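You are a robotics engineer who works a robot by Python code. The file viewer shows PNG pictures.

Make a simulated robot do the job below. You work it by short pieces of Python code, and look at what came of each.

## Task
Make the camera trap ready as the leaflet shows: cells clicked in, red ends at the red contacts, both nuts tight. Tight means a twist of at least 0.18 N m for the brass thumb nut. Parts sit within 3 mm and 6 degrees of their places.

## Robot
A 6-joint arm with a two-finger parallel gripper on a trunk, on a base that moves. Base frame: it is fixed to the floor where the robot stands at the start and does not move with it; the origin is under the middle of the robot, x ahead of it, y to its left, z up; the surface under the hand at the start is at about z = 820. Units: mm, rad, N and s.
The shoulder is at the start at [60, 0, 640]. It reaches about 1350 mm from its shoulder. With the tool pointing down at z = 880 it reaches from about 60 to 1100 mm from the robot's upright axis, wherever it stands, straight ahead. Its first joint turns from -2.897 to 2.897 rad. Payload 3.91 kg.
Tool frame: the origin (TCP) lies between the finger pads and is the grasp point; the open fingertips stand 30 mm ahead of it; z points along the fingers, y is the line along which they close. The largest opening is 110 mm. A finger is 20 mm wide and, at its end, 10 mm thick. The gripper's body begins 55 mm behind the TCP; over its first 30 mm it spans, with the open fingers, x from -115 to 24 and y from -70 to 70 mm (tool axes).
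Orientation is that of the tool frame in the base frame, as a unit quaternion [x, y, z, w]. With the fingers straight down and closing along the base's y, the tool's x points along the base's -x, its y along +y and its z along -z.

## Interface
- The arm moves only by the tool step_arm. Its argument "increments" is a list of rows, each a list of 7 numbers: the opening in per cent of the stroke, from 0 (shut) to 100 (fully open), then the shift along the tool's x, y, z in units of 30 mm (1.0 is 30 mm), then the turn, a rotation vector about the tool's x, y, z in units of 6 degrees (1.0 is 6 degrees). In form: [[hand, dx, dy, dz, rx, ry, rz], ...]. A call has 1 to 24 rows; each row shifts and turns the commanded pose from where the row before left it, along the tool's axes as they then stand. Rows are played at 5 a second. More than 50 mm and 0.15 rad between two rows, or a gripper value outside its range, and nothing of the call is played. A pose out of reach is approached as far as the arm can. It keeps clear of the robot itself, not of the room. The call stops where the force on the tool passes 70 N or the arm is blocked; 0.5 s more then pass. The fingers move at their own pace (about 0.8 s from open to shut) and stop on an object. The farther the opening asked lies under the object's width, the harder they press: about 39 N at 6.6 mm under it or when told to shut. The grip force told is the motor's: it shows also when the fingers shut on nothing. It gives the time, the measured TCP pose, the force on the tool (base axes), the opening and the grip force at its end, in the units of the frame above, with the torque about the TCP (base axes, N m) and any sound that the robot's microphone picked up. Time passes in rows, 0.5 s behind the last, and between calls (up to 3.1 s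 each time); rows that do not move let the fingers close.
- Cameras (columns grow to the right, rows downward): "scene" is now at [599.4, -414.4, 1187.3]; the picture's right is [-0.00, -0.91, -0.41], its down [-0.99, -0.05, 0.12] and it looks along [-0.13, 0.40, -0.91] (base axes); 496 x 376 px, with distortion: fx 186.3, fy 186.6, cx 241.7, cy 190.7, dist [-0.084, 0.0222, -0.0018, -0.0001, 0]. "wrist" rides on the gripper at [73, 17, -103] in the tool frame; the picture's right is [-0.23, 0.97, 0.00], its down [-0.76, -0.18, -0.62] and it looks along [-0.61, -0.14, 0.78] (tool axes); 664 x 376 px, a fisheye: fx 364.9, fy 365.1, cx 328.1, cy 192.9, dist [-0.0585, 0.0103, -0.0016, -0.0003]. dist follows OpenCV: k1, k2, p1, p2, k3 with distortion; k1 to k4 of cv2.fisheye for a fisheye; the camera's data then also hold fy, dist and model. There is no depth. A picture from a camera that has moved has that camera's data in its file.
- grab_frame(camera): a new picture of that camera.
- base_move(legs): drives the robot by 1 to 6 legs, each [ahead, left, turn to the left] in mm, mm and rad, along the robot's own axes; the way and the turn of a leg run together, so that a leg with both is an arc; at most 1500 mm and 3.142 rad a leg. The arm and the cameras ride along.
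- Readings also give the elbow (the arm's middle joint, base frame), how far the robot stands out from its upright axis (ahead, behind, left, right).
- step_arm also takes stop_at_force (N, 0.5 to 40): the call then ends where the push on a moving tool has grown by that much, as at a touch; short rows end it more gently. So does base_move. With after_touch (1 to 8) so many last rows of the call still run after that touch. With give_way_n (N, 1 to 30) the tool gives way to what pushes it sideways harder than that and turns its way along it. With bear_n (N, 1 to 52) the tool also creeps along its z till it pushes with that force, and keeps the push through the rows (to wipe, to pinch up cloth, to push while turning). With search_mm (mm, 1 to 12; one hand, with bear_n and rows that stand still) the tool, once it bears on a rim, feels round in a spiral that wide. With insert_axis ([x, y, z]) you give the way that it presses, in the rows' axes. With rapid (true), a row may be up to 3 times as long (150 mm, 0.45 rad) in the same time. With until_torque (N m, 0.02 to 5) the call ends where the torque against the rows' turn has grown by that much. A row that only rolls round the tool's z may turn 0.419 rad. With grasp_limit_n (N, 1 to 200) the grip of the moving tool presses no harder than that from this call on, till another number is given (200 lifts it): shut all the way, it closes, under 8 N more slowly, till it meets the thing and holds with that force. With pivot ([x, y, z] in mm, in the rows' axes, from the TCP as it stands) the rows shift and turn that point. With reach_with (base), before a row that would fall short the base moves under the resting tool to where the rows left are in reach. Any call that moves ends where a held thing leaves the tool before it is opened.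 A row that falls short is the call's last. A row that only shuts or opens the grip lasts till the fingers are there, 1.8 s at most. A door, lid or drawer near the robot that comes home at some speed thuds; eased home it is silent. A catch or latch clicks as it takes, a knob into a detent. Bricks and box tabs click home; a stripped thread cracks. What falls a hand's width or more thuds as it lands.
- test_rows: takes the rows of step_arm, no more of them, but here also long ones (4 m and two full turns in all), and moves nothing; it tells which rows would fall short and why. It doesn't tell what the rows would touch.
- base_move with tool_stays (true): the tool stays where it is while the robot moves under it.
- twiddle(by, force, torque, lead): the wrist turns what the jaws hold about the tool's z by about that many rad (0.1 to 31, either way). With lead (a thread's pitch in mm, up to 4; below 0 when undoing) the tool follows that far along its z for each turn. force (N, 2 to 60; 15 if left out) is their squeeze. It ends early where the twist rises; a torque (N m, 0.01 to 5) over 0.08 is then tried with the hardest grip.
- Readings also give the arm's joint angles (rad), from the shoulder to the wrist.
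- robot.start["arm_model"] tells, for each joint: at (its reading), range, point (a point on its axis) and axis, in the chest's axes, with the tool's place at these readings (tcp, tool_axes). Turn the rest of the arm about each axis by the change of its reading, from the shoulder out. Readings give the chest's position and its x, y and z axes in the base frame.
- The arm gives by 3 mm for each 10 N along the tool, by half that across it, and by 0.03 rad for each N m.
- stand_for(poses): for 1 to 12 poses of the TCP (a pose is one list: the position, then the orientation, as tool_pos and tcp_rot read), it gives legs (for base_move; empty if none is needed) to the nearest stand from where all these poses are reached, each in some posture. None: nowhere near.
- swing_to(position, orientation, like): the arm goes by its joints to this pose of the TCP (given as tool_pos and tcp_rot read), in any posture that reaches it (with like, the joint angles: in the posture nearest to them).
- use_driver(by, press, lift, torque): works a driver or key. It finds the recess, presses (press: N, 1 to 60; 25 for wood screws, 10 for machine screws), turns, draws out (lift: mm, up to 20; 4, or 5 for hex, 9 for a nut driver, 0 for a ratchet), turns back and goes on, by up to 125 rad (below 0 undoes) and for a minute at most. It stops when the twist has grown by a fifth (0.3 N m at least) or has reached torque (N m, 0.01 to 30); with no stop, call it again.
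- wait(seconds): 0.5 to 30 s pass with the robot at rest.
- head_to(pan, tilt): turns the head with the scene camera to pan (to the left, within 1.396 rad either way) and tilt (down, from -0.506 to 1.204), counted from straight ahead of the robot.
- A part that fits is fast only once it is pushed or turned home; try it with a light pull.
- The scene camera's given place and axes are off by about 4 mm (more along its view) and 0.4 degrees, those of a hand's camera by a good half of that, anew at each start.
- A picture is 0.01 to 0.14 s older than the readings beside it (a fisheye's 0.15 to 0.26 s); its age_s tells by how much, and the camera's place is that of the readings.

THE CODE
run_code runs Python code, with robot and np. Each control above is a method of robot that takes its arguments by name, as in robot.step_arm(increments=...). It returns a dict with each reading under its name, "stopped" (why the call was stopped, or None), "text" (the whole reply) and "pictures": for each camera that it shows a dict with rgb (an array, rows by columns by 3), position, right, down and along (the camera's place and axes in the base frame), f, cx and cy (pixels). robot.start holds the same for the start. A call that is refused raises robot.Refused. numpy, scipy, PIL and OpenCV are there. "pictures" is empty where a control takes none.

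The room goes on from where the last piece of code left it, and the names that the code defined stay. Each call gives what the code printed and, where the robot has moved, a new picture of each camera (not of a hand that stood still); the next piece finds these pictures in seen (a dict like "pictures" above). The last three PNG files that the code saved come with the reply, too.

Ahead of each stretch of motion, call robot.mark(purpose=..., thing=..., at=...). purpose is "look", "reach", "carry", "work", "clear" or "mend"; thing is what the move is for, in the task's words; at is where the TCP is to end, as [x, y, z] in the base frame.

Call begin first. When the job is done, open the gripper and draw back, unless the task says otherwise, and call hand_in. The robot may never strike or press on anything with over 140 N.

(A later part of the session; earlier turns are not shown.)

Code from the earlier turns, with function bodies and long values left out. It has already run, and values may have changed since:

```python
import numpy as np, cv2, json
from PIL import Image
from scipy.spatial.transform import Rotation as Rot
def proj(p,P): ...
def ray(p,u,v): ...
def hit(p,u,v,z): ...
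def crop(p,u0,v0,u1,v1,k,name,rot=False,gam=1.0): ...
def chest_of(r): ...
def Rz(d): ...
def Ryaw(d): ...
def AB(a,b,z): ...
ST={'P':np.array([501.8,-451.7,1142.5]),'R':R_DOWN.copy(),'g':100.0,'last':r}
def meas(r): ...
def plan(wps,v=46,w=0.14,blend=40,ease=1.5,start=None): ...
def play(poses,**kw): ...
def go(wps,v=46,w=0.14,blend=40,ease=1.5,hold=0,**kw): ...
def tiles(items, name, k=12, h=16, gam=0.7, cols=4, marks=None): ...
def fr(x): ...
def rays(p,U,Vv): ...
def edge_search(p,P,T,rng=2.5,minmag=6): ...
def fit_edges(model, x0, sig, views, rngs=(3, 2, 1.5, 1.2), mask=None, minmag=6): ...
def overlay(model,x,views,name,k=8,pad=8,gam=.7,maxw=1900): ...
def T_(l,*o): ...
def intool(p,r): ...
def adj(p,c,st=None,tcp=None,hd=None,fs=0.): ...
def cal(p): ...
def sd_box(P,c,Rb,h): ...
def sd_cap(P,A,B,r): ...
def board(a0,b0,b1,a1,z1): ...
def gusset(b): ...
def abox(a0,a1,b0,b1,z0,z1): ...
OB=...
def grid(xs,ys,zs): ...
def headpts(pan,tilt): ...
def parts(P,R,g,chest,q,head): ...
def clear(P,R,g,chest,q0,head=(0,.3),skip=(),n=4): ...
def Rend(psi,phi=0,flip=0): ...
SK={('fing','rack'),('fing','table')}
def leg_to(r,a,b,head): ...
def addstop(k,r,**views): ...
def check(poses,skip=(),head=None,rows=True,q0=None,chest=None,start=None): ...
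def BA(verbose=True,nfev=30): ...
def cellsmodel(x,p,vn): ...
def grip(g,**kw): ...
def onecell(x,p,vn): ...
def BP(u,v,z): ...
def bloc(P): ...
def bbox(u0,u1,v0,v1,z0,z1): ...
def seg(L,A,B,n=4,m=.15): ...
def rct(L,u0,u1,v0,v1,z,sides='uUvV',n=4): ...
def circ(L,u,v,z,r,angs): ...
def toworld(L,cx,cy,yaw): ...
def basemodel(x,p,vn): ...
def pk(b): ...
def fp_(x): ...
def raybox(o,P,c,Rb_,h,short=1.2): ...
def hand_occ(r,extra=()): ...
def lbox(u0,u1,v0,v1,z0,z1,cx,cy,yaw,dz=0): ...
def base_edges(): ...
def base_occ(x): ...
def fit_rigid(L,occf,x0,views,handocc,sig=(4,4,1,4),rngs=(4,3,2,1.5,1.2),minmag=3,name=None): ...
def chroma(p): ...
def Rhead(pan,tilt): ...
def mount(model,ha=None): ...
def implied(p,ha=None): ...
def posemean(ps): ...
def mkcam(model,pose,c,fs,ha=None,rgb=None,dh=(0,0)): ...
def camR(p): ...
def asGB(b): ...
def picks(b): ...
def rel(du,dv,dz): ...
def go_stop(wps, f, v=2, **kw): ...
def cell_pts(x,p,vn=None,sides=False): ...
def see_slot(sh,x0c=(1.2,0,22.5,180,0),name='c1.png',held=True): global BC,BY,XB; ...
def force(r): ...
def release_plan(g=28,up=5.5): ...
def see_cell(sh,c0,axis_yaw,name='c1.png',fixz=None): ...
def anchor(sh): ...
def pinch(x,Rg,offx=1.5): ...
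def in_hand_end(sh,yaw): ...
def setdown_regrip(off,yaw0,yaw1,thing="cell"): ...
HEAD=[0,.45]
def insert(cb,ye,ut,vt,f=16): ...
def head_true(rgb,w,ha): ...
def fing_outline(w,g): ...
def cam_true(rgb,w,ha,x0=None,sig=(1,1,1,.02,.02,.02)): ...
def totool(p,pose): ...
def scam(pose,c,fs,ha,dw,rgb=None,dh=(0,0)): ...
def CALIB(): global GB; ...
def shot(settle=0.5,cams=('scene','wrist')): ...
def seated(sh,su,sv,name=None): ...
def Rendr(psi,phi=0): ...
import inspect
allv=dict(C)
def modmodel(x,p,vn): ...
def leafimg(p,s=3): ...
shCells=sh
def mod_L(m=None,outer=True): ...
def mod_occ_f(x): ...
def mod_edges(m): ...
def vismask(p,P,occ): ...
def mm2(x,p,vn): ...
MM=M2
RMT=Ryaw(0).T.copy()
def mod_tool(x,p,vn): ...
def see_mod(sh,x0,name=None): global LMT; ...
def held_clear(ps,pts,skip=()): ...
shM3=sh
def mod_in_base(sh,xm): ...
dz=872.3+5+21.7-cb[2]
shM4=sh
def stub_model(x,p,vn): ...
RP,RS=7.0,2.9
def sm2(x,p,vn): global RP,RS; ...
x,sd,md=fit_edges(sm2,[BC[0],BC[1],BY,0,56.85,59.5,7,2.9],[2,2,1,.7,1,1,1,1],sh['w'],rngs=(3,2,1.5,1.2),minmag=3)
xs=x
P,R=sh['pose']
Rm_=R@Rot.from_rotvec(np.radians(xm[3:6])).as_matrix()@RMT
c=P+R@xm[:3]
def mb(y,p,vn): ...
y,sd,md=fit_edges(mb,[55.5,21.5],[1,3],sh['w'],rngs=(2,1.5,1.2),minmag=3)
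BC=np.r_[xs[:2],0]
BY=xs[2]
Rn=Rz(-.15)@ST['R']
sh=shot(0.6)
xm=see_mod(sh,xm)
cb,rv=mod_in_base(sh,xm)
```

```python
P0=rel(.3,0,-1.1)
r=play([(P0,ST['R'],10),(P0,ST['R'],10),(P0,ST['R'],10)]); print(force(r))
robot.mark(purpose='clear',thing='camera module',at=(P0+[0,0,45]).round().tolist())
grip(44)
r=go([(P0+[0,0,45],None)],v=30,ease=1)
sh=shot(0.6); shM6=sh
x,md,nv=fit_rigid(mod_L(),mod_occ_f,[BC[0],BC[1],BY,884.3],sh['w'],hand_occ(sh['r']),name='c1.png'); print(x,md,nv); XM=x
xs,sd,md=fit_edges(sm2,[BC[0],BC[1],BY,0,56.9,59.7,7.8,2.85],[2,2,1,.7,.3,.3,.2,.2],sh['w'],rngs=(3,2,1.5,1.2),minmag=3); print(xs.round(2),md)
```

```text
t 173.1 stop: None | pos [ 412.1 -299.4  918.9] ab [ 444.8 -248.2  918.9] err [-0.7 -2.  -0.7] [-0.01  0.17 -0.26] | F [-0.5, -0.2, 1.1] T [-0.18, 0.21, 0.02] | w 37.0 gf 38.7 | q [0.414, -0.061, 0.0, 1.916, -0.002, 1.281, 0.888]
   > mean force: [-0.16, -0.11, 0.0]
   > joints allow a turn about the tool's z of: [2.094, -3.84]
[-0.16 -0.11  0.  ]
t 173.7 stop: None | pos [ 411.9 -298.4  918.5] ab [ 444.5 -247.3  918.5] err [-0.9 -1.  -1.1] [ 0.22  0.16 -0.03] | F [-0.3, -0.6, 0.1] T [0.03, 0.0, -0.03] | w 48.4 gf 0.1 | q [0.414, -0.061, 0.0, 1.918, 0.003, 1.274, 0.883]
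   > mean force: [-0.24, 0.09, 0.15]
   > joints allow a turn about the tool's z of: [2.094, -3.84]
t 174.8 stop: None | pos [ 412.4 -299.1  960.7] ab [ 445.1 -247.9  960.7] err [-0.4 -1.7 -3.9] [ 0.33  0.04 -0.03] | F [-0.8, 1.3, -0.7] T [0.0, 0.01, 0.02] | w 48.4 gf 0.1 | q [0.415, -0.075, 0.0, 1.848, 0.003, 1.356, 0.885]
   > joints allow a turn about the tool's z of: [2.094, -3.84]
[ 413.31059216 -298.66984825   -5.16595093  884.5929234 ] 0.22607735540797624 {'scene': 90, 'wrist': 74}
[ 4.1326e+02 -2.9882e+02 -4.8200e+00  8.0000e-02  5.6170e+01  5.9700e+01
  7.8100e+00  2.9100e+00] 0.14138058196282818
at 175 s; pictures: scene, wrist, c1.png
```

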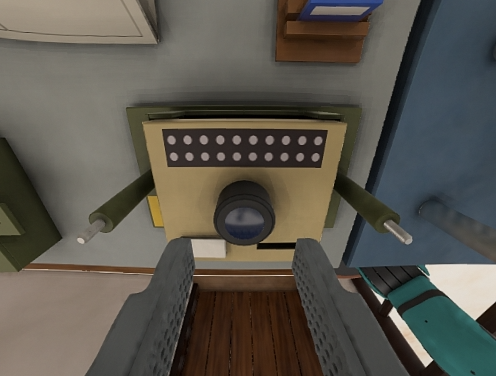

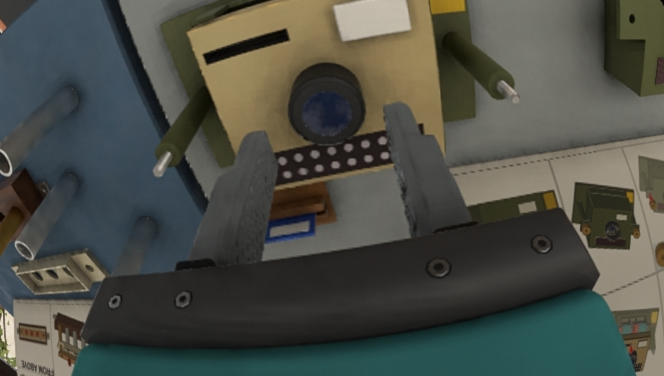

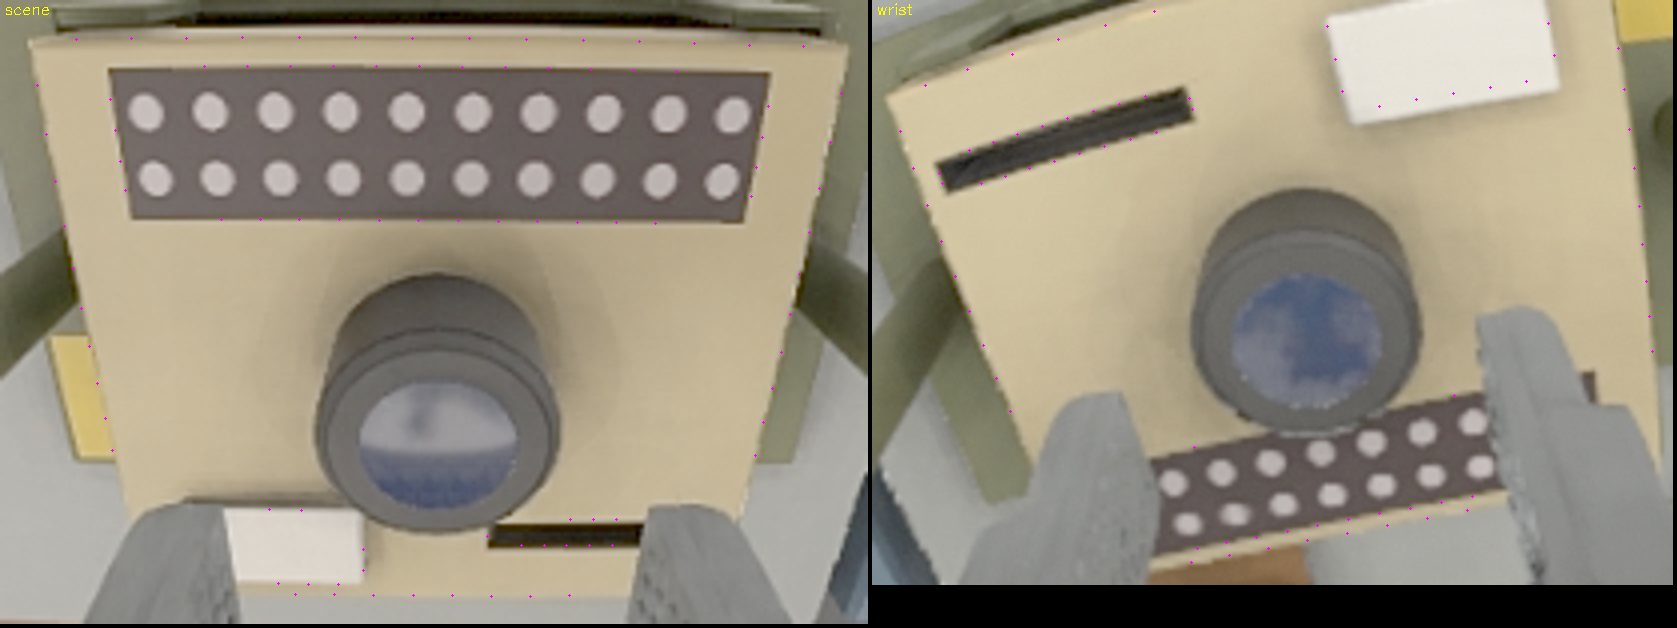

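```python
P,R=sh['pose']; x0=np.r_[R.T@(np.r_[XM[:2],XM[3]]-P),0,0,0]
x6=see_mod(sh,x0); mod_in_base(sh,x6)
CN=['cx','cy','yaw','zt','hw','ht','lz0','lz1','lw']
def card_L(m,cam_local,zb=None):
    # card frame: u = across the thickness, v = along; visible edges only
    L=[]; hw,ht=m['hw'],m['ht']; s_=np.sign(cam_local[0]); k=np.sign(cam_local[1]); lo=-(m['zt']-838) if zb is None else zb
    for u in (ht,-ht): seg(L,[u,-hw,0],[u,hw,0],8,.08)
    for v in (hw,-hw): seg(L,[-ht,v,0],[ht,v,0],1,.5)
    if abs(cam_local[0])>15:
        for v in (hw,-hw): seg(L,[s_*ht,v,0],[s_*ht,v,lo],5,.12)
        if abs(cam_local[1])>hw+10: seg(L,[-s_*ht,k*hw,0],[-s_*ht,k*hw,lo],4,.12)
        for z in (m['lz0'],m['lz1']): seg(L,[s_*(ht+.1),-m['lw'],z],[s_*(ht+.1),m['lw'],z],6)
        for v in (m['lw'],-m['lw']): seg(L,[s_*(ht+.1),v,m['lz0']],[s_*(ht+.1),v,m['lz1']],3,.25)
    return np.array(L)
def cardmodel(x,p,vn):
    m=dict(zip(CN,x)); cl=Rz(4)@(np.array(p['position'])-[531,-369,861]); L=card_L(m,cl,-22)
    P,T=toworld(L,*x[:3]); return P+[0,0,x[3]],T
vw={'cds':allv['cds'],'cdw':allv['cdw'],'c4w':allv['c4w'],'cs':shCells['w']['scene'],'cw':shCells['w']['wrist'],'m3s':shM3['w']['scene'],'Rs':allv['Rs'],'Rw':allv['Rw']}
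xc,sd,md=fit_edges(cardmodel,[531.2,-369.2,-4,861.3,21.5,1.65,-14.8,-4,17.1],[2,2,2,2,1,.5,1,1,1],vw,rngs=(2,1.5,1.2),minmag=4); CM=dict(zip(CN,xc))
print({k:round(float(v),2) for k,v in CM.items()},md); overlay(cardmodel,xc,vw,'c1.png',k=6)
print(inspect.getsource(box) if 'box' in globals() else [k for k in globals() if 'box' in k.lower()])
```

```text
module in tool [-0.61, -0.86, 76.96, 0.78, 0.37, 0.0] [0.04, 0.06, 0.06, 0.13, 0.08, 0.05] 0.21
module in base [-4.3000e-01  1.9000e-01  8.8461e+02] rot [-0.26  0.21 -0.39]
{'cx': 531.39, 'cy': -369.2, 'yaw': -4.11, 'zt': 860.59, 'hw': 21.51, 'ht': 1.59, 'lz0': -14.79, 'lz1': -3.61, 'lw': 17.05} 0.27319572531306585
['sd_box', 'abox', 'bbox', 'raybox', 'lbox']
at 175 s; pictures: c1.png
```

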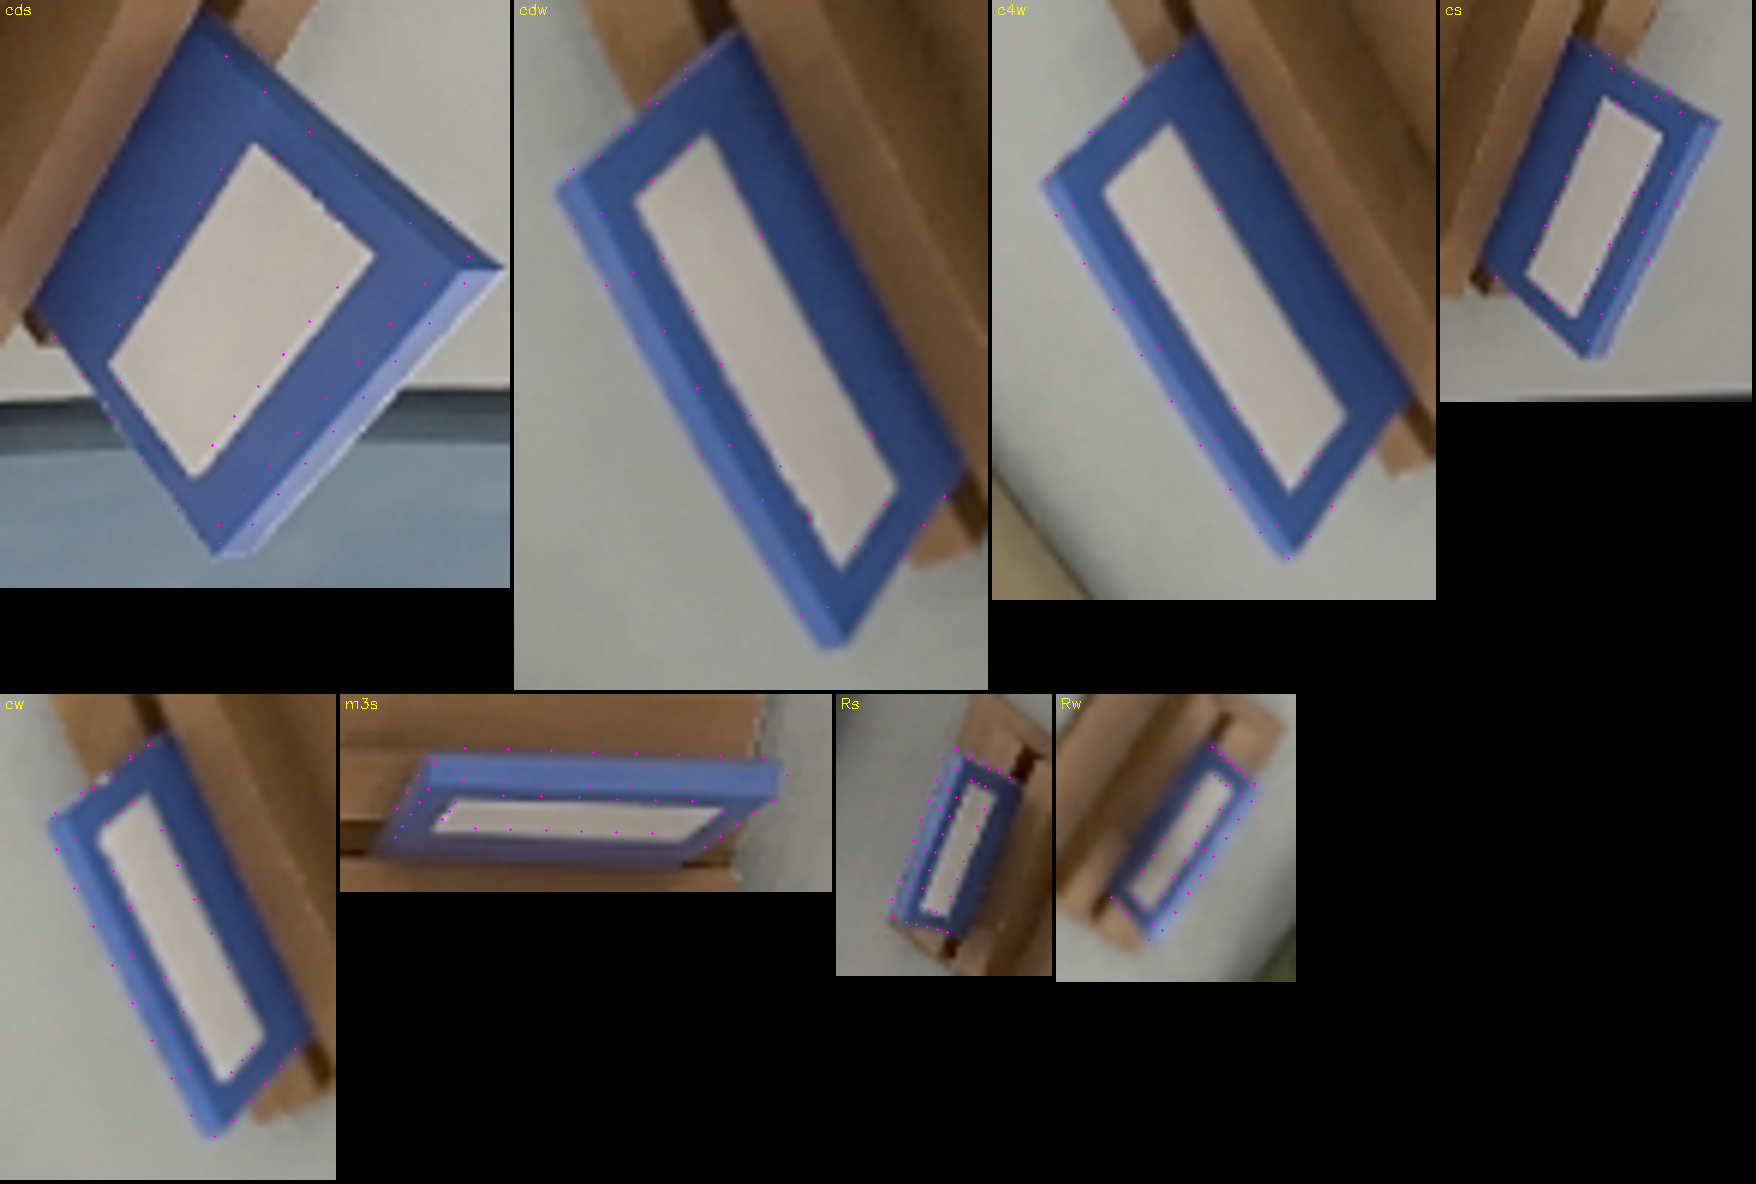

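```python
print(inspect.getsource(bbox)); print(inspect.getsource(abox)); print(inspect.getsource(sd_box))
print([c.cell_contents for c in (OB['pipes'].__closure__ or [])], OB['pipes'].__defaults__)
OB['mod']=bbox(-56,56,-62,62,862,885); OB['lens']=bbox(-19,19,-19,19,885,907)
P0=ST['P'].copy(); Rc=Ryaw(CM['yaw']-90); Pc=np.array([CM['cx'],CM['cy'],861-10+30.])
ps=plan([(np.r_[P0[:2]*.6+Pc[:2]*.4,985],Ryaw(-45),20),(np.r_[Pc[:2],965],Rc,16),(Pc+[0,0,20],Rc,16)],blend=[45,35])
check(ps,SK); print(clear(Pc,Rc,16,chest_of(ST['last']),np.array(ST['last']['joint angles']),HEAD,SK,6))
Pk=BP(-37.8,-34.2,917)
print(clear(Pk,Ryaw(BY-90),16,chest_of(ST['last']),np.array(ST['last']['joint angles']),HEAD,SK,6))
# pipe tops from the present and last pictures
for k,(u,v) in {'p1':(3,162),'p2':(36,225)}.items(): print(k,hit(shM6['w']['wrist'],u,v,900).round())
```

```text
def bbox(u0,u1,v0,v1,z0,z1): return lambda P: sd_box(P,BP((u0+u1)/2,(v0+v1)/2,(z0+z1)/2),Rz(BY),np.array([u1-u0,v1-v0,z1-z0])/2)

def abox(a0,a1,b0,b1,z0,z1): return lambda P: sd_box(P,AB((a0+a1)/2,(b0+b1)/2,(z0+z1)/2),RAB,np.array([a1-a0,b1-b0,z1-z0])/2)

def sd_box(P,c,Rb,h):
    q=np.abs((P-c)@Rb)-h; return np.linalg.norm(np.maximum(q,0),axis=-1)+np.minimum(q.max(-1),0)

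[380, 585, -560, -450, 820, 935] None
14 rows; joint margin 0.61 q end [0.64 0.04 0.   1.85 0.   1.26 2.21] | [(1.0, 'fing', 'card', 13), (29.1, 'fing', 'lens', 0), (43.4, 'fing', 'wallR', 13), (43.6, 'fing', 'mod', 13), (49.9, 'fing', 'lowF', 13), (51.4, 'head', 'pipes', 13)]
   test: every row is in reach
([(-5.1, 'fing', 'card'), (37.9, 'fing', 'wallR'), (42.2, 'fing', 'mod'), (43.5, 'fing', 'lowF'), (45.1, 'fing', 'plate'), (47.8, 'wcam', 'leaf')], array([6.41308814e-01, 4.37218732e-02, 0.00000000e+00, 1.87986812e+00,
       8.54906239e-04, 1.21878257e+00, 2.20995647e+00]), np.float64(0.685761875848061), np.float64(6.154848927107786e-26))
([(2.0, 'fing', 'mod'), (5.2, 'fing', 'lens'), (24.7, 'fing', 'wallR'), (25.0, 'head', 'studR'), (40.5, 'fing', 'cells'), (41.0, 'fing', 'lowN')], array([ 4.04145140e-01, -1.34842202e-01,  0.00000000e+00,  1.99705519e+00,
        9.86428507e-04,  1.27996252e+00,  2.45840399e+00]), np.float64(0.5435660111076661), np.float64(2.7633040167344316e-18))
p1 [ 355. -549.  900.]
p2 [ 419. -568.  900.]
at 175 s; pictures: scene, wrist
```

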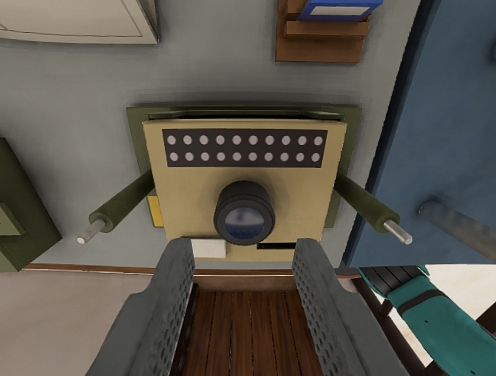

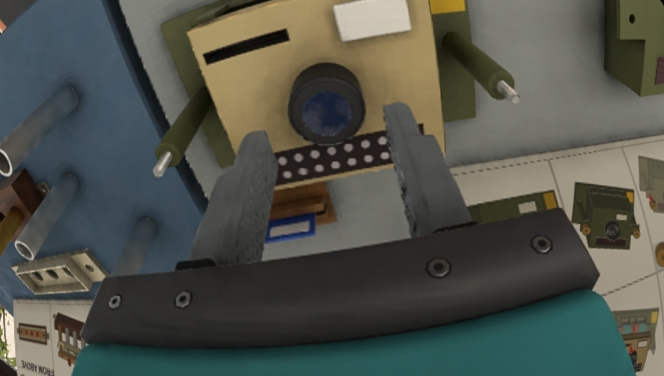

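```python
ps=plan([(np.r_[Pc[:2],958],Rc,16),(Pc+[0,1.0,1.5],Rc,16)],blend=[30],v=36)
check(ps,SK|{'card'})
robot.mark(purpose='reach',thing='memory card',at=Pc.round().tolist())
r=play(ps)
sh=shot(0.6); shK1=sh
def card_w(x,p,vn):
    m=dict(CM); cl=Rz(-x[2])@(np.array(p['position'])-[x[0],x[1],x[3]]); 
    P,T=toworld(CL[vn],*x[:3]); return P+[0,0,x[3]],T
def see_card(sh,x0,name=None):
    global CL; CL={}
    for vn,p in sh['w'].items():
        cl=Rz(-x0[2])@(np.array(p['position'])-[x0[0],x0[1],x0[3]]); L=[]; hw,ht=CM['hw'],CM['ht']; k=np.sign(cl[1])
        for u in (ht,-ht):
            seg(L,[u,-hw,0],[u,hw,0],16,.04); seg(L,[u,k*hw,0],[u,k*hw,-22],8,.08)
        for v in (hw,-hw): seg(L,[-ht,v,0],[ht,v,0],3,.3)
        L=np.array(L); P,_=toworld(L,*x0[:3]); CL[vn]=L[vismask(p,P+[0,0,x0[3]],hand_occ(sh['r']))]
    x,sd,md=fit_edges(card_w,x0,[2,2,2,2],sh['w'],rngs=(3,2,1.5),minmag=4)
    if name: overlay(card_w,x,sh['w'],name,k=8)
    print(x.round(2),sd.round(2),md); return x
xk=see_card(sh,xc[:4],'c1.png'); print(sh['pose'][0], sh['pose'][1].T@(np.r_[xk[:2],xk[3]]-sh['pose'][0]))
```

```text
15 rows; joint margin 0.65 q end [0.64 0.04 0.   1.88 0.   1.22 2.21] | [(26.4, 'fing', 'lens', 2), (38.0, 'fing', 'wallR', 14), (42.1, 'fing', 'mod', 14), (43.6, 'fing', 'lowF', 14), (45.9, 'fing', 'plate', 14), (47.9, 'wcam', 'leaf', 14)]
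   test: every row is in reach
t 179.1 stop: None | pos [ 531.2 -369.6  880.1] ab [ 571.4 -303.8  880.1] err [-0.2 -1.4 -2.4] [ 0.17  0.16 -0.18] | F [0.5, 0.3, 1.1] T [0.0, 0.01, -0.01] | w 16.8 gf 0.1 | q [0.641, 0.035, 0.0, 1.885, 0.003, 1.22, 2.213]
   > joints allow a turn about the tool's z of: [0.698, -5.236]
[ 531.09 -369.     -4.17  860.96] [0.02 0.08 0.07 0.08] 0.22809762738493972
[ 530.94931569 -369.54505073  879.96565445] [ 0.50277889  0.12652059 19.00713091]
at 180 s; pictures: scene, wrist, c1.png
```

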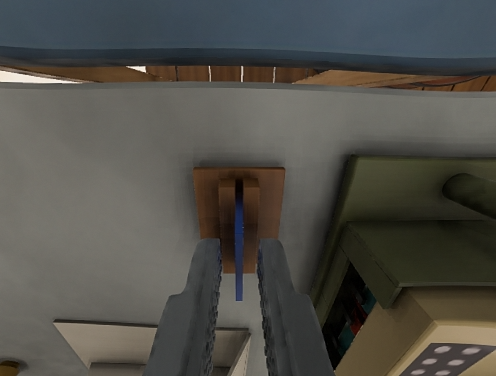

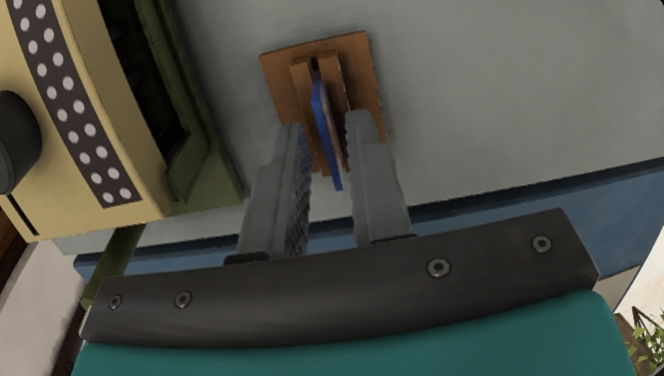

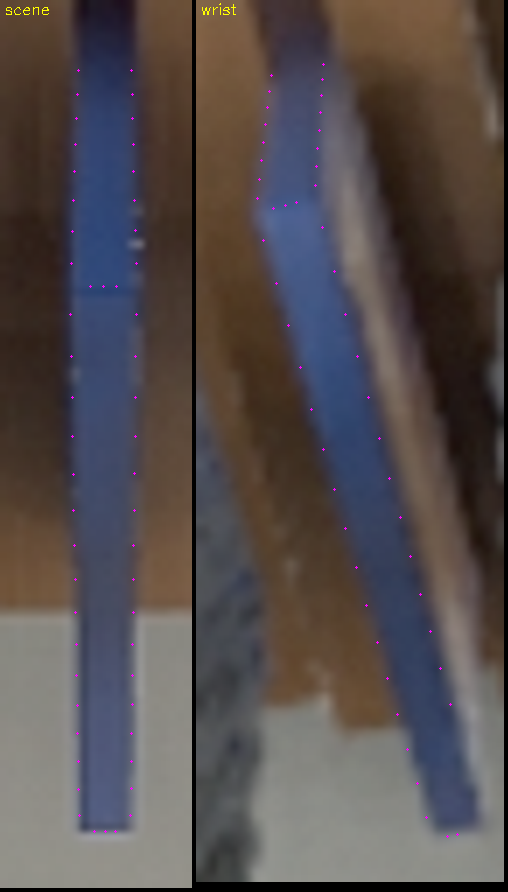

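```python
r=grip(0,grasp_limit_n=25)
P0=ST['P'].copy(); offm=meas(r)[0]-P0
def MP(u,v,z): return Rz(XM[2])@np.array([u,v,0.])+[XM[0],XM[1],z]
su=(MM['su0']+MM['su1'])/2; sv=(MM['sv0']+MM['sv1'])/2
Pk=MP(su,sv-.5,948)+[0,1,2]; Rk=Ryaw(XM[2]-90)
ps=plan([(P0+[0,0,92],None),(np.r_[Pk[:2],985],Rk),(Pk,Rk)],blend=[45,22],v=36,ease=2)
check(ps,SK|{'card'}); held_clear(ps[2:],grid([-21.5,0,21.5],[-1.6,1.6],[19,40,56]),('card','table'))
print([bloc(p[0]).round().tolist() for p in ps])
robot.mark(purpose='carry',thing='memory card',at=Pk.round().tolist())
r=play(ps)
sh=shot(0.6); shK2=sh
crop(sh['w']['scene'],190,130,290,320,5,'c1.png',gam=.7)
crop(sh['w']['wrist'],270,20,390,210,5,'c2.png',gam=.7)
```

```text
t 180.7 stop: None | pos [ 531.2 -369.6  880.3] ab [ 571.4 -303.8  880.3] err [-0.2 -1.4 -2.2] [ 0.07 -0.25 -0.18] | F [-0.1, 0.3, 1.2] T [0.05, -0.02, 0.02] | w 2.1 gf 36.4 | q [0.639, 0.033, 0.0, 1.887, -0.002, 1.216, 2.217]
   > mean force: [0.1, 0.14, 0.11]
   > joints allow a turn about the tool's z of: [0.698, -5.236]
10 rows; joint margin 0.53 q end [ 0.4  -0.15  0.    1.95  0.    1.34  2.47] | [(16.7, 'fing', 'lens', 9), (35.0, 'fing', 'mod', 9), (47.0, 'fing', 'studR', 6), (48.6, 'fing', 'wallR', 0), (50.6, 'head', 'pipes', 0), (51.3, 'wcam', 'leaf', 0)]
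   test: every row is in reach
held: [(9.0, 'mod', 7), (17.8, 'lens', 6), (24.4, 'wallR', 7), (26.1, 'studR', 4), (38.4, 'cells', 7), (51.2, 'lowN', 7)]
[[123.0, -59.0, 891.0], [123.0, -59.0, 916.0], [121.0, -59.0, 949.0], [99.0, -56.0, 973.0], [66.0, -50.0, 978.0], [33.0, -45.0, 980.0], [0.0, -40.0, 982.0], [-32.0, -34.0, 981.0], [-39.0, -33.0, 958.0], [-39.0, -33.0, 950.0]]
t 183.2 stop: None | pos [ 374.2 -330.4  948.4] ab [ 410.9 -283.5  948.4] err [ 1.7 -1.6 -1.6] [0.41 0.06 0.22] | F [1.3, -0.7, -0.7] T [-0.03, -0.01, 0.0] | w 2.4 gf 24.1 | q [0.403, -0.154, 0.0, 1.951, 0.005, 1.337, 2.461]
   > joints allow a turn about the tool's z of: [0.524, -5.411]
at 184 s; pictures: scene, wrist, c1.png, c2.png
```

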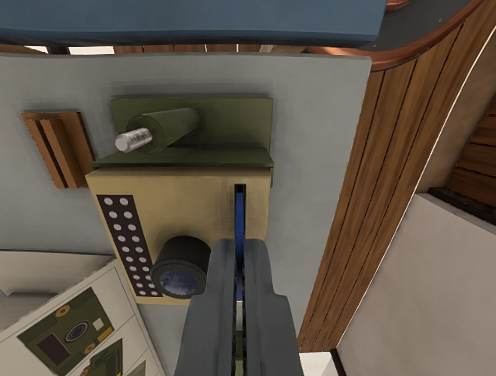

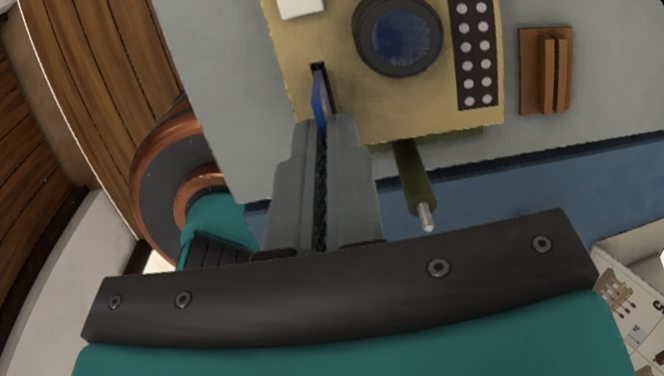

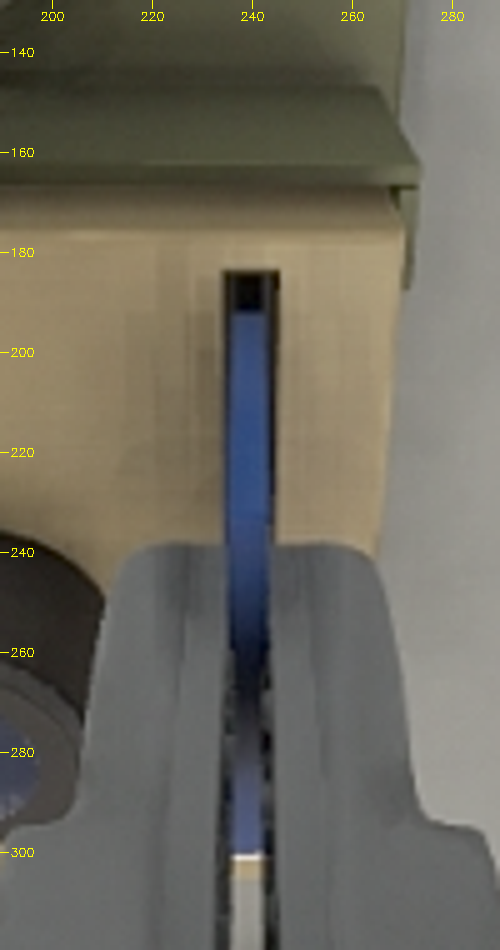

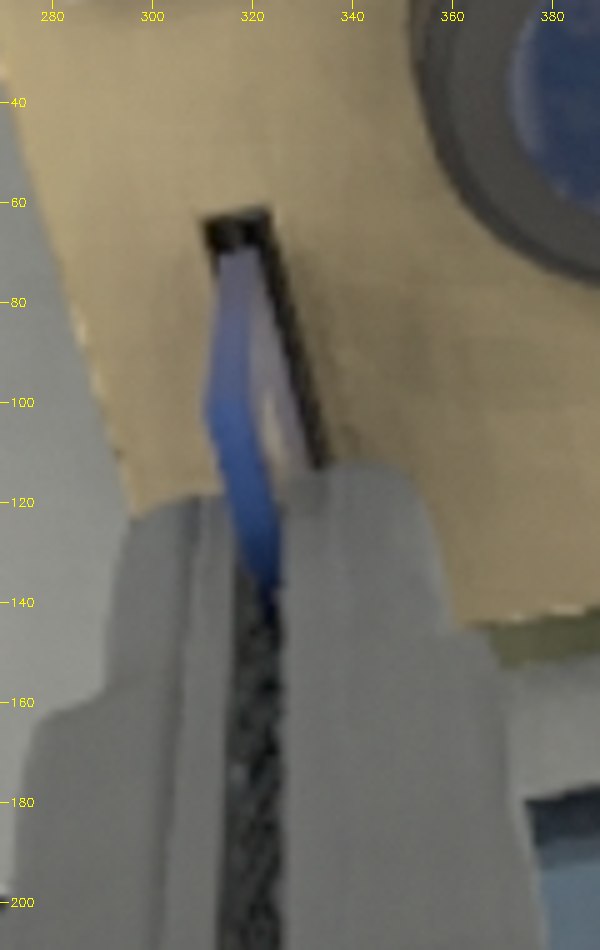

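```python
x,md,nv=fit_rigid(mod_L(),mod_occ_f,XM,sh['w'],hand_occ(sh['r'],[([.5,0,37],[22,2,19])]),name='c1.png'); print(x,md,nv,XM); XM2=x
ts,tw=sh['t']['scene'],sh['t']['wrist']
def ray_y(p,u,v,y=0):
    r_=ray(p,u,v); o=np.array(p['position']); return o+r_*(y-o[1])/r_[1]
def ray_x(p,u,v,x_):
    r_=ray(p,u,v); o=np.array(p['position']); return o+r_*(x_-o[0])/r_[0]
def ray_z(p,u,v,z_):
    r_=ray(p,u,v); o=np.array(p['position']); return o+r_*(z_-o[2])/r_[2]
print('card bottom, head side',ray_x(ts,239.2,191.8,-21.0).round(2),' far top',ray_x(ts,238.8,300.6,22).round(2))
print('card bottom, wrist side',ray_x(tw,317.5,69,22).round(2),'top',ray_x(tw,315,100,22).round(2))
zs=(sh['pose'][0][2]-XM2[3])
for nm,p,u,v in (('slot R-',ts,234,183.8),('slot R+',ts,245.2,183.8),('in-',ts,236.2,190),('in+',ts,243.2,190),('slot L-',tw,310,63),('slot L+',tw,323.2,60.7)): print(nm,ray_z(p,u,v,zs).round(2))
P,R=sh['pose']; print(R.T@(Rz(XM2[2])@[su,sv,0]+[XM2[0],XM2[1],XM2[3]]-P),np.degrees(Rot.from_matrix(Ryaw(XM2[2]-90).T@R).as_rotvec()))
```

```text
[ 413.75760438 -298.76036626   -4.84348771  885.5454773 ] 0.2794762351010097 {'scene': 72, 'wrist': 53} [ 413.31059216 -298.66984825   -5.16595093  884.5929234 ]
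card bottom, head side [-2.100e+01 -3.000e-02  5.402e+01]  far top [ 2.2e+01 -2.0e-02  1.9e+01]
card bottom, wrist side [22.    0.32 55.33] top [22.    0.34 19.74]
slot R- [-22.24   3.04  62.06]
slot R+ [-22.27  -3.52  62.06]
in- [-18.22   1.77  62.06]
in+ [-18.24  -2.4   62.06]
slot L- [23.62 -3.12 62.06]
slot L+ [23.32  3.22 62.06]
[ 0.18387681 -0.06207218 62.06448465] [0.07766069 0.37784824 0.01459324]
at 184 s; pictures: c1.png
```

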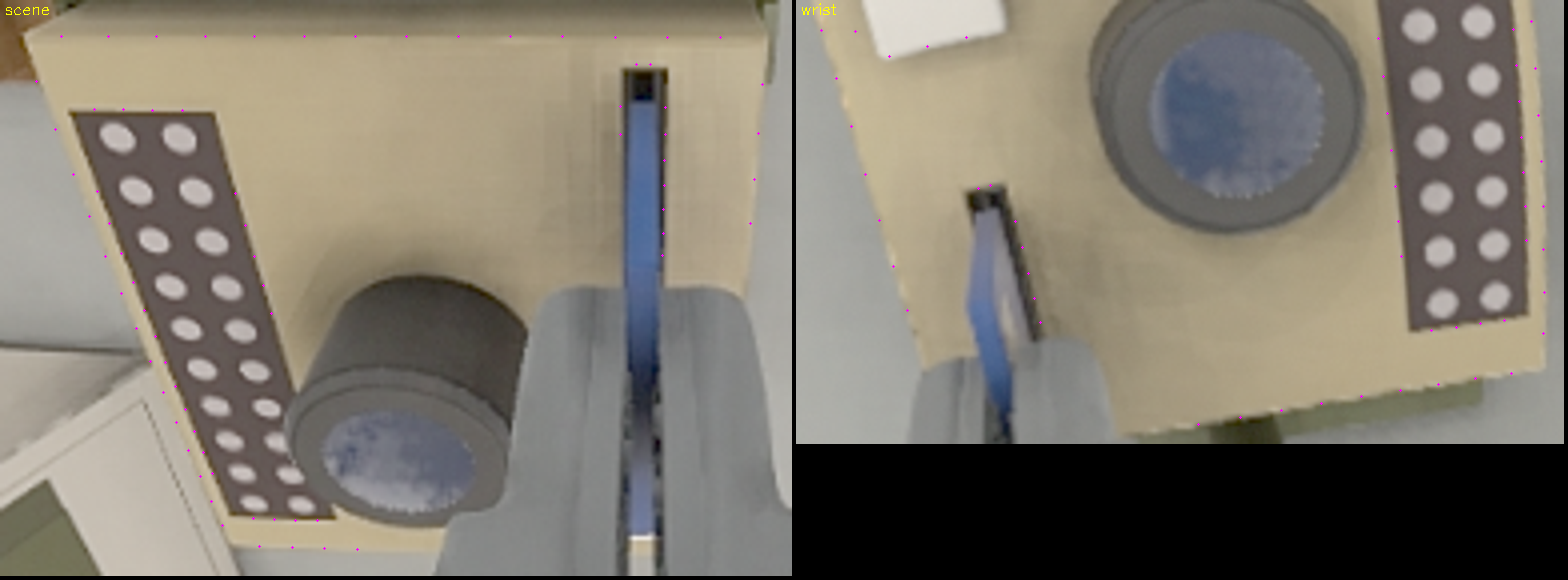

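```python
dl=ST['R']@[0,-.25,0]
robot.mark(purpose='work',thing='memory card',at=(ST['P']+[0,0,-26]).round().tolist())
r=go_stop([(ST['P']+dl+[0,0,-2],None),(ST['P']+dl+[0,0,-30.5],None)],7,v=2.5)
sh=shot(0.6); shK3=sh; print(force(sh['r']),sh['pose'][0])
x,md,nv=fit_rigid(mod_L(),mod_occ_f,XM,sh['w'],hand_occ(sh['r'],[([.5,0,37],[22,2,19])])); print(x,md,nv); print('module top in tool z',sh['pose'][0][2]-x[3])
crop(sh['w']['scene'],190,130,290,320,5,'c1.png',gam=.7)
crop(sh['w']['wrist'],270,20,390,210,5,'c2.png',gam=.7)
```

```text
t 187.0 stop: stopped in row 13: the force on the tool changed by as much as was asked; the commanded pose now lies on the row's line, as far along as the tool got | pos [ 372.1 -331.   923.2] ab [ 408.8 -284.4  923.2] err [-0.2 -2.2 -1.7] [ 0.32 -0.01  0.22] | F [0.2, 0.8, 1.3] T [-0.02, -0.05, 0.02] | w 2.4 gf 24.0 | q [0.401, -0.148, 0.0, 1.991, 0.005, 1.292, 2.461]
   > joints allow a turn about the tool's z of: [0.524, -5.411]
   > stopped in row 13: the force on the tool changed by as much as was asked; the commanded pose now lies on the row's line, as far along as the tool got
[ 0.89 -0.01  0.82] [ 372.64568981 -330.99033806  923.37081037]
[ 413.52422164 -299.27607238   -4.54618063  885.57223661] 0.34185238172588717 {'scene': 62, 'wrist': 53}
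module top in tool z 37.79857376166569
at 188 s; pictures: scene, wrist, c1.png, c2.png
```

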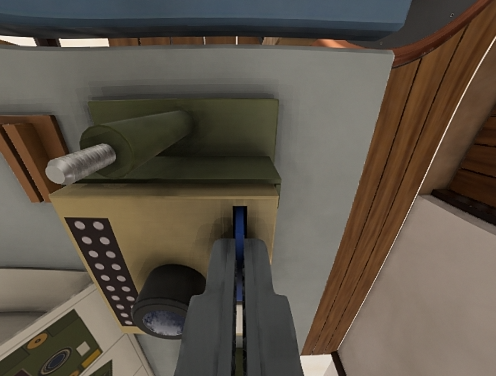

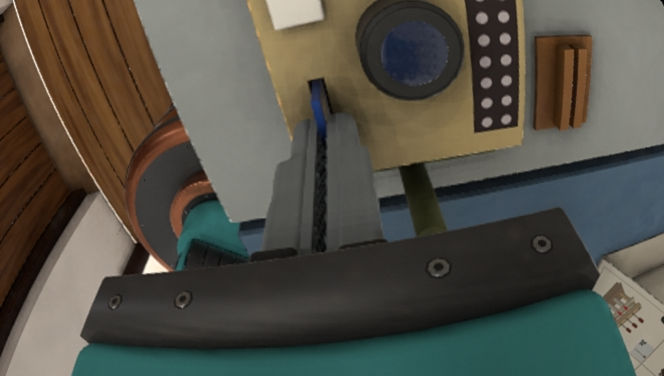

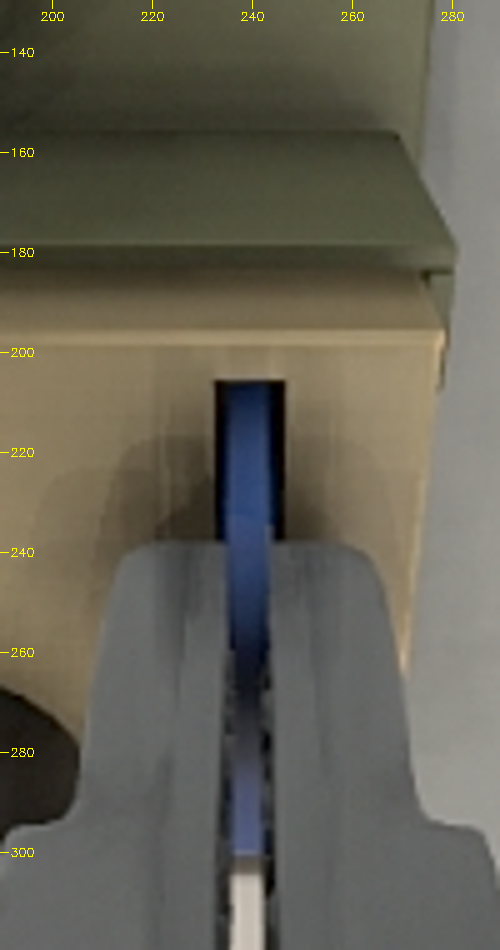

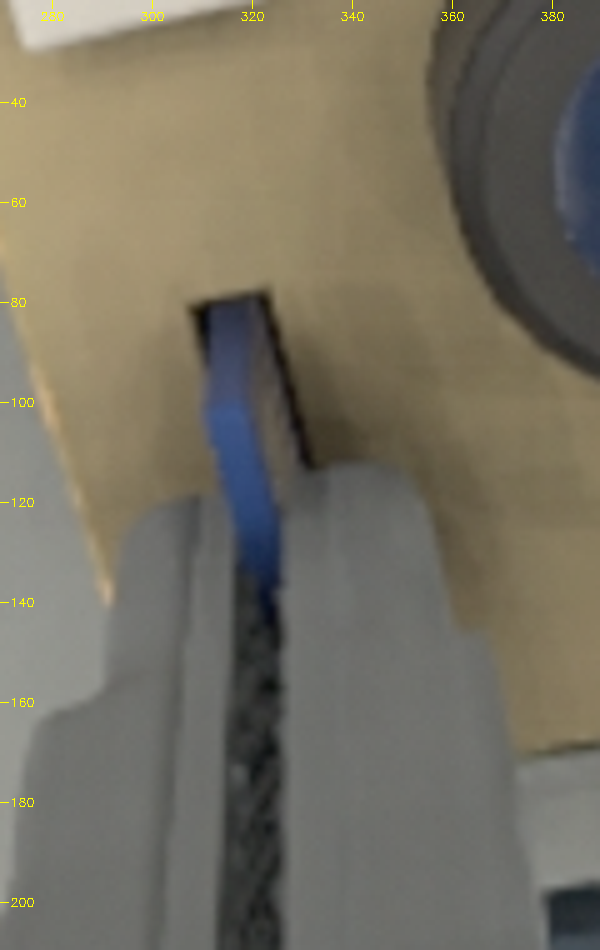

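```python
r=go_stop([(ST['P']+[0,0,-7],None)],13,v=1.75)
sh=shot(0.5); print(force(sh['r']),sh['pose'][0])
x,md,nv=fit_rigid(mod_L(),mod_occ_f,XM,sh['w'],hand_occ(sh['r'],[([.5,0,37],[22,2,19])])); print(x,md,nv); print('module top in tool z',sh['pose'][0][2]-x[3]); XM3=x
```

```text
t 189.2 stop: stopped in row 4: the force on the tool changed by as much as was asked; the commanded pose now lies on the row's line, as far along as the tool got | pos [ 372.6 -330.9  923.1] ab [ 409.3 -284.2  923.1] err [ 0.3 -2.1 -1.7] [-0.08 -0.08  0.22] | F [0.0, -0.1, 0.6] T [0.0, -0.01, 0.03] | w 2.4 gf 23.9 | q [0.401, -0.147, 0.0, 1.99, -0.002, 1.293, 2.468]
   > joints allow a turn about the tool's z of: [0.524, -5.411]
   > stopped in row 4: the force on the tool changed by as much as was asked; the commanded pose now lies on the row's line, as far along as the tool got
[0.08 0.49 0.75] [ 372.24781375 -330.29536231  922.70150663]
[ 413.2990485  -298.91772933   -4.77019091  884.82879704] 0.2617311360170071 {'scene': 62, 'wrist': 53}
module top in tool z 37.872709594548155
at 190 s; pictures: scene, wrist
```

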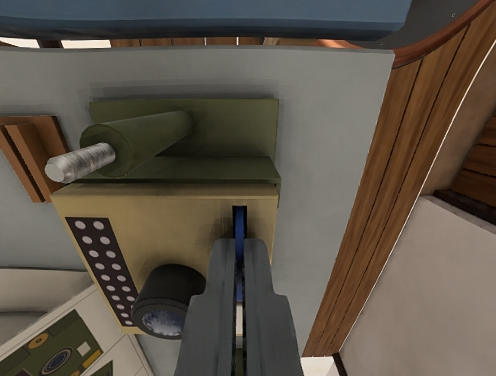

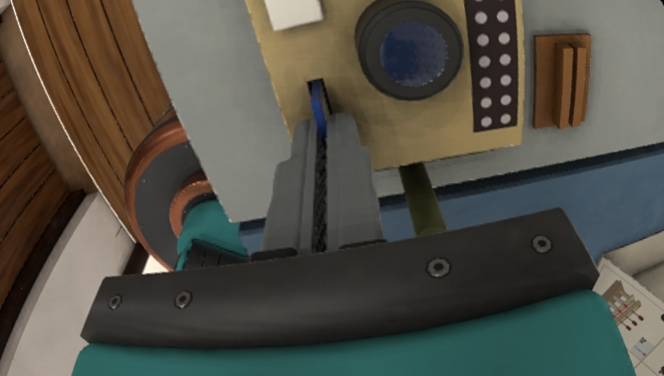

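```python
CV=AB(406,64,874)
for nm,s_ in (('m3',shM3),('m4',shM4),('m6',shM6),('k2',shK2)):
    for k,p in s_['w'].items(): allv[nm+k[0]]=p
good=[]
for k,p in allv.items():
    uv=proj(p,CV); H,W_=p['rgb'].shape[:2]
    if -60<uv[0]<W_+60 and -60<uv[1]<H+60: print(k,uv.round(),np.round(p['position']),round(np.linalg.norm(np.array(p['position'])-CV))); good.append(k)
ims=[np.pad(allv[k]['rgb'],((0,0),(0,664-allv[k]['rgb'].shape[1]),(0,0))).copy() for k in good if k not in('c4s0',)]
for a,k in zip(ims,good): cv2.putText(a,k,(5,20),0,.7,(255,255,0),2)
while len(ims)%3: ims.append(np.zeros_like(ims[0]))
Image.fromarray(np.vstack([np.hstack(ims[i:i+3]) for i in range(0,len(ims),3)])).save('c1.png')
```

```text
S0 [139. 237.] [ 598. -413. 1188.] 563
S1 [215. 231.] [ 598. -387. 1205.] 554
S2 [106. 432.] [ 650. -421. 1212.] 602
Sa [192. 260.] [ 614. -186. 1216.] 445
Sb [504.  19.] [ 523. -213. 1259.] 462
W0 [651. -49.] [ 427. -435. 1247.] 585
Wa [571. 143.] [ 503. -382. 1250.] 555
Wc [498.  91.] [ 642. -268. 1272.] 540
Sd [126. 321.] [ 716.  170. 1198.] 472
We [ 20. 251.] [843. 211. 963.] 483
Sf [277. 401.] [ 431. -338.  956.] 364
Sg [288. 433.] [ 438. -338.  930.] 359
Wh [241. 384.] [534. 217. 959.] 251
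Rw [438. 301.] [ 805. -443. 1253.] 713
cdw [446. 416.] [ 412. -405.  974.] 432
nw [606. 285.] [585. 124. 958.] 222
c4w [401. 424.] [ 361. -399.  972.] 429
m3w [674.  17.] [ 340. -277. 1092.] 371
m4w [714.  39.] [ 339. -277. 1035.] 341
m6w [690.  24.] [ 339. -275. 1065.] 355
k2s [234. 387.] [ 368. -397.  985.] 429
at 190 s; pictures: none, as the robot has not moved
```

View /tmp/c1.png

```text
The path /tmp/c1.png does not exist. Please provide a valid path.
```

```python
import os; print(os.getcwd())
tiles([(allv[k],*proj(allv[k],CV),k) for k in ('S0','S1','Sa','Sd','Wa','Wc')],'c2.png',k=4,h=75,gam=.6,cols=3)
a=np.hstack([allv['nw']['rgb'],allv['Wh']['rgb']]); a=(255*(a/255.)**.65).astype(np.uint8)
Image.fromarray(a).resize((1992,564),Image.BICUBIC).save('c3.png')
```

```text
/workdir/runs/start0
at 190 s; pictures: c2.png, c3.png
```

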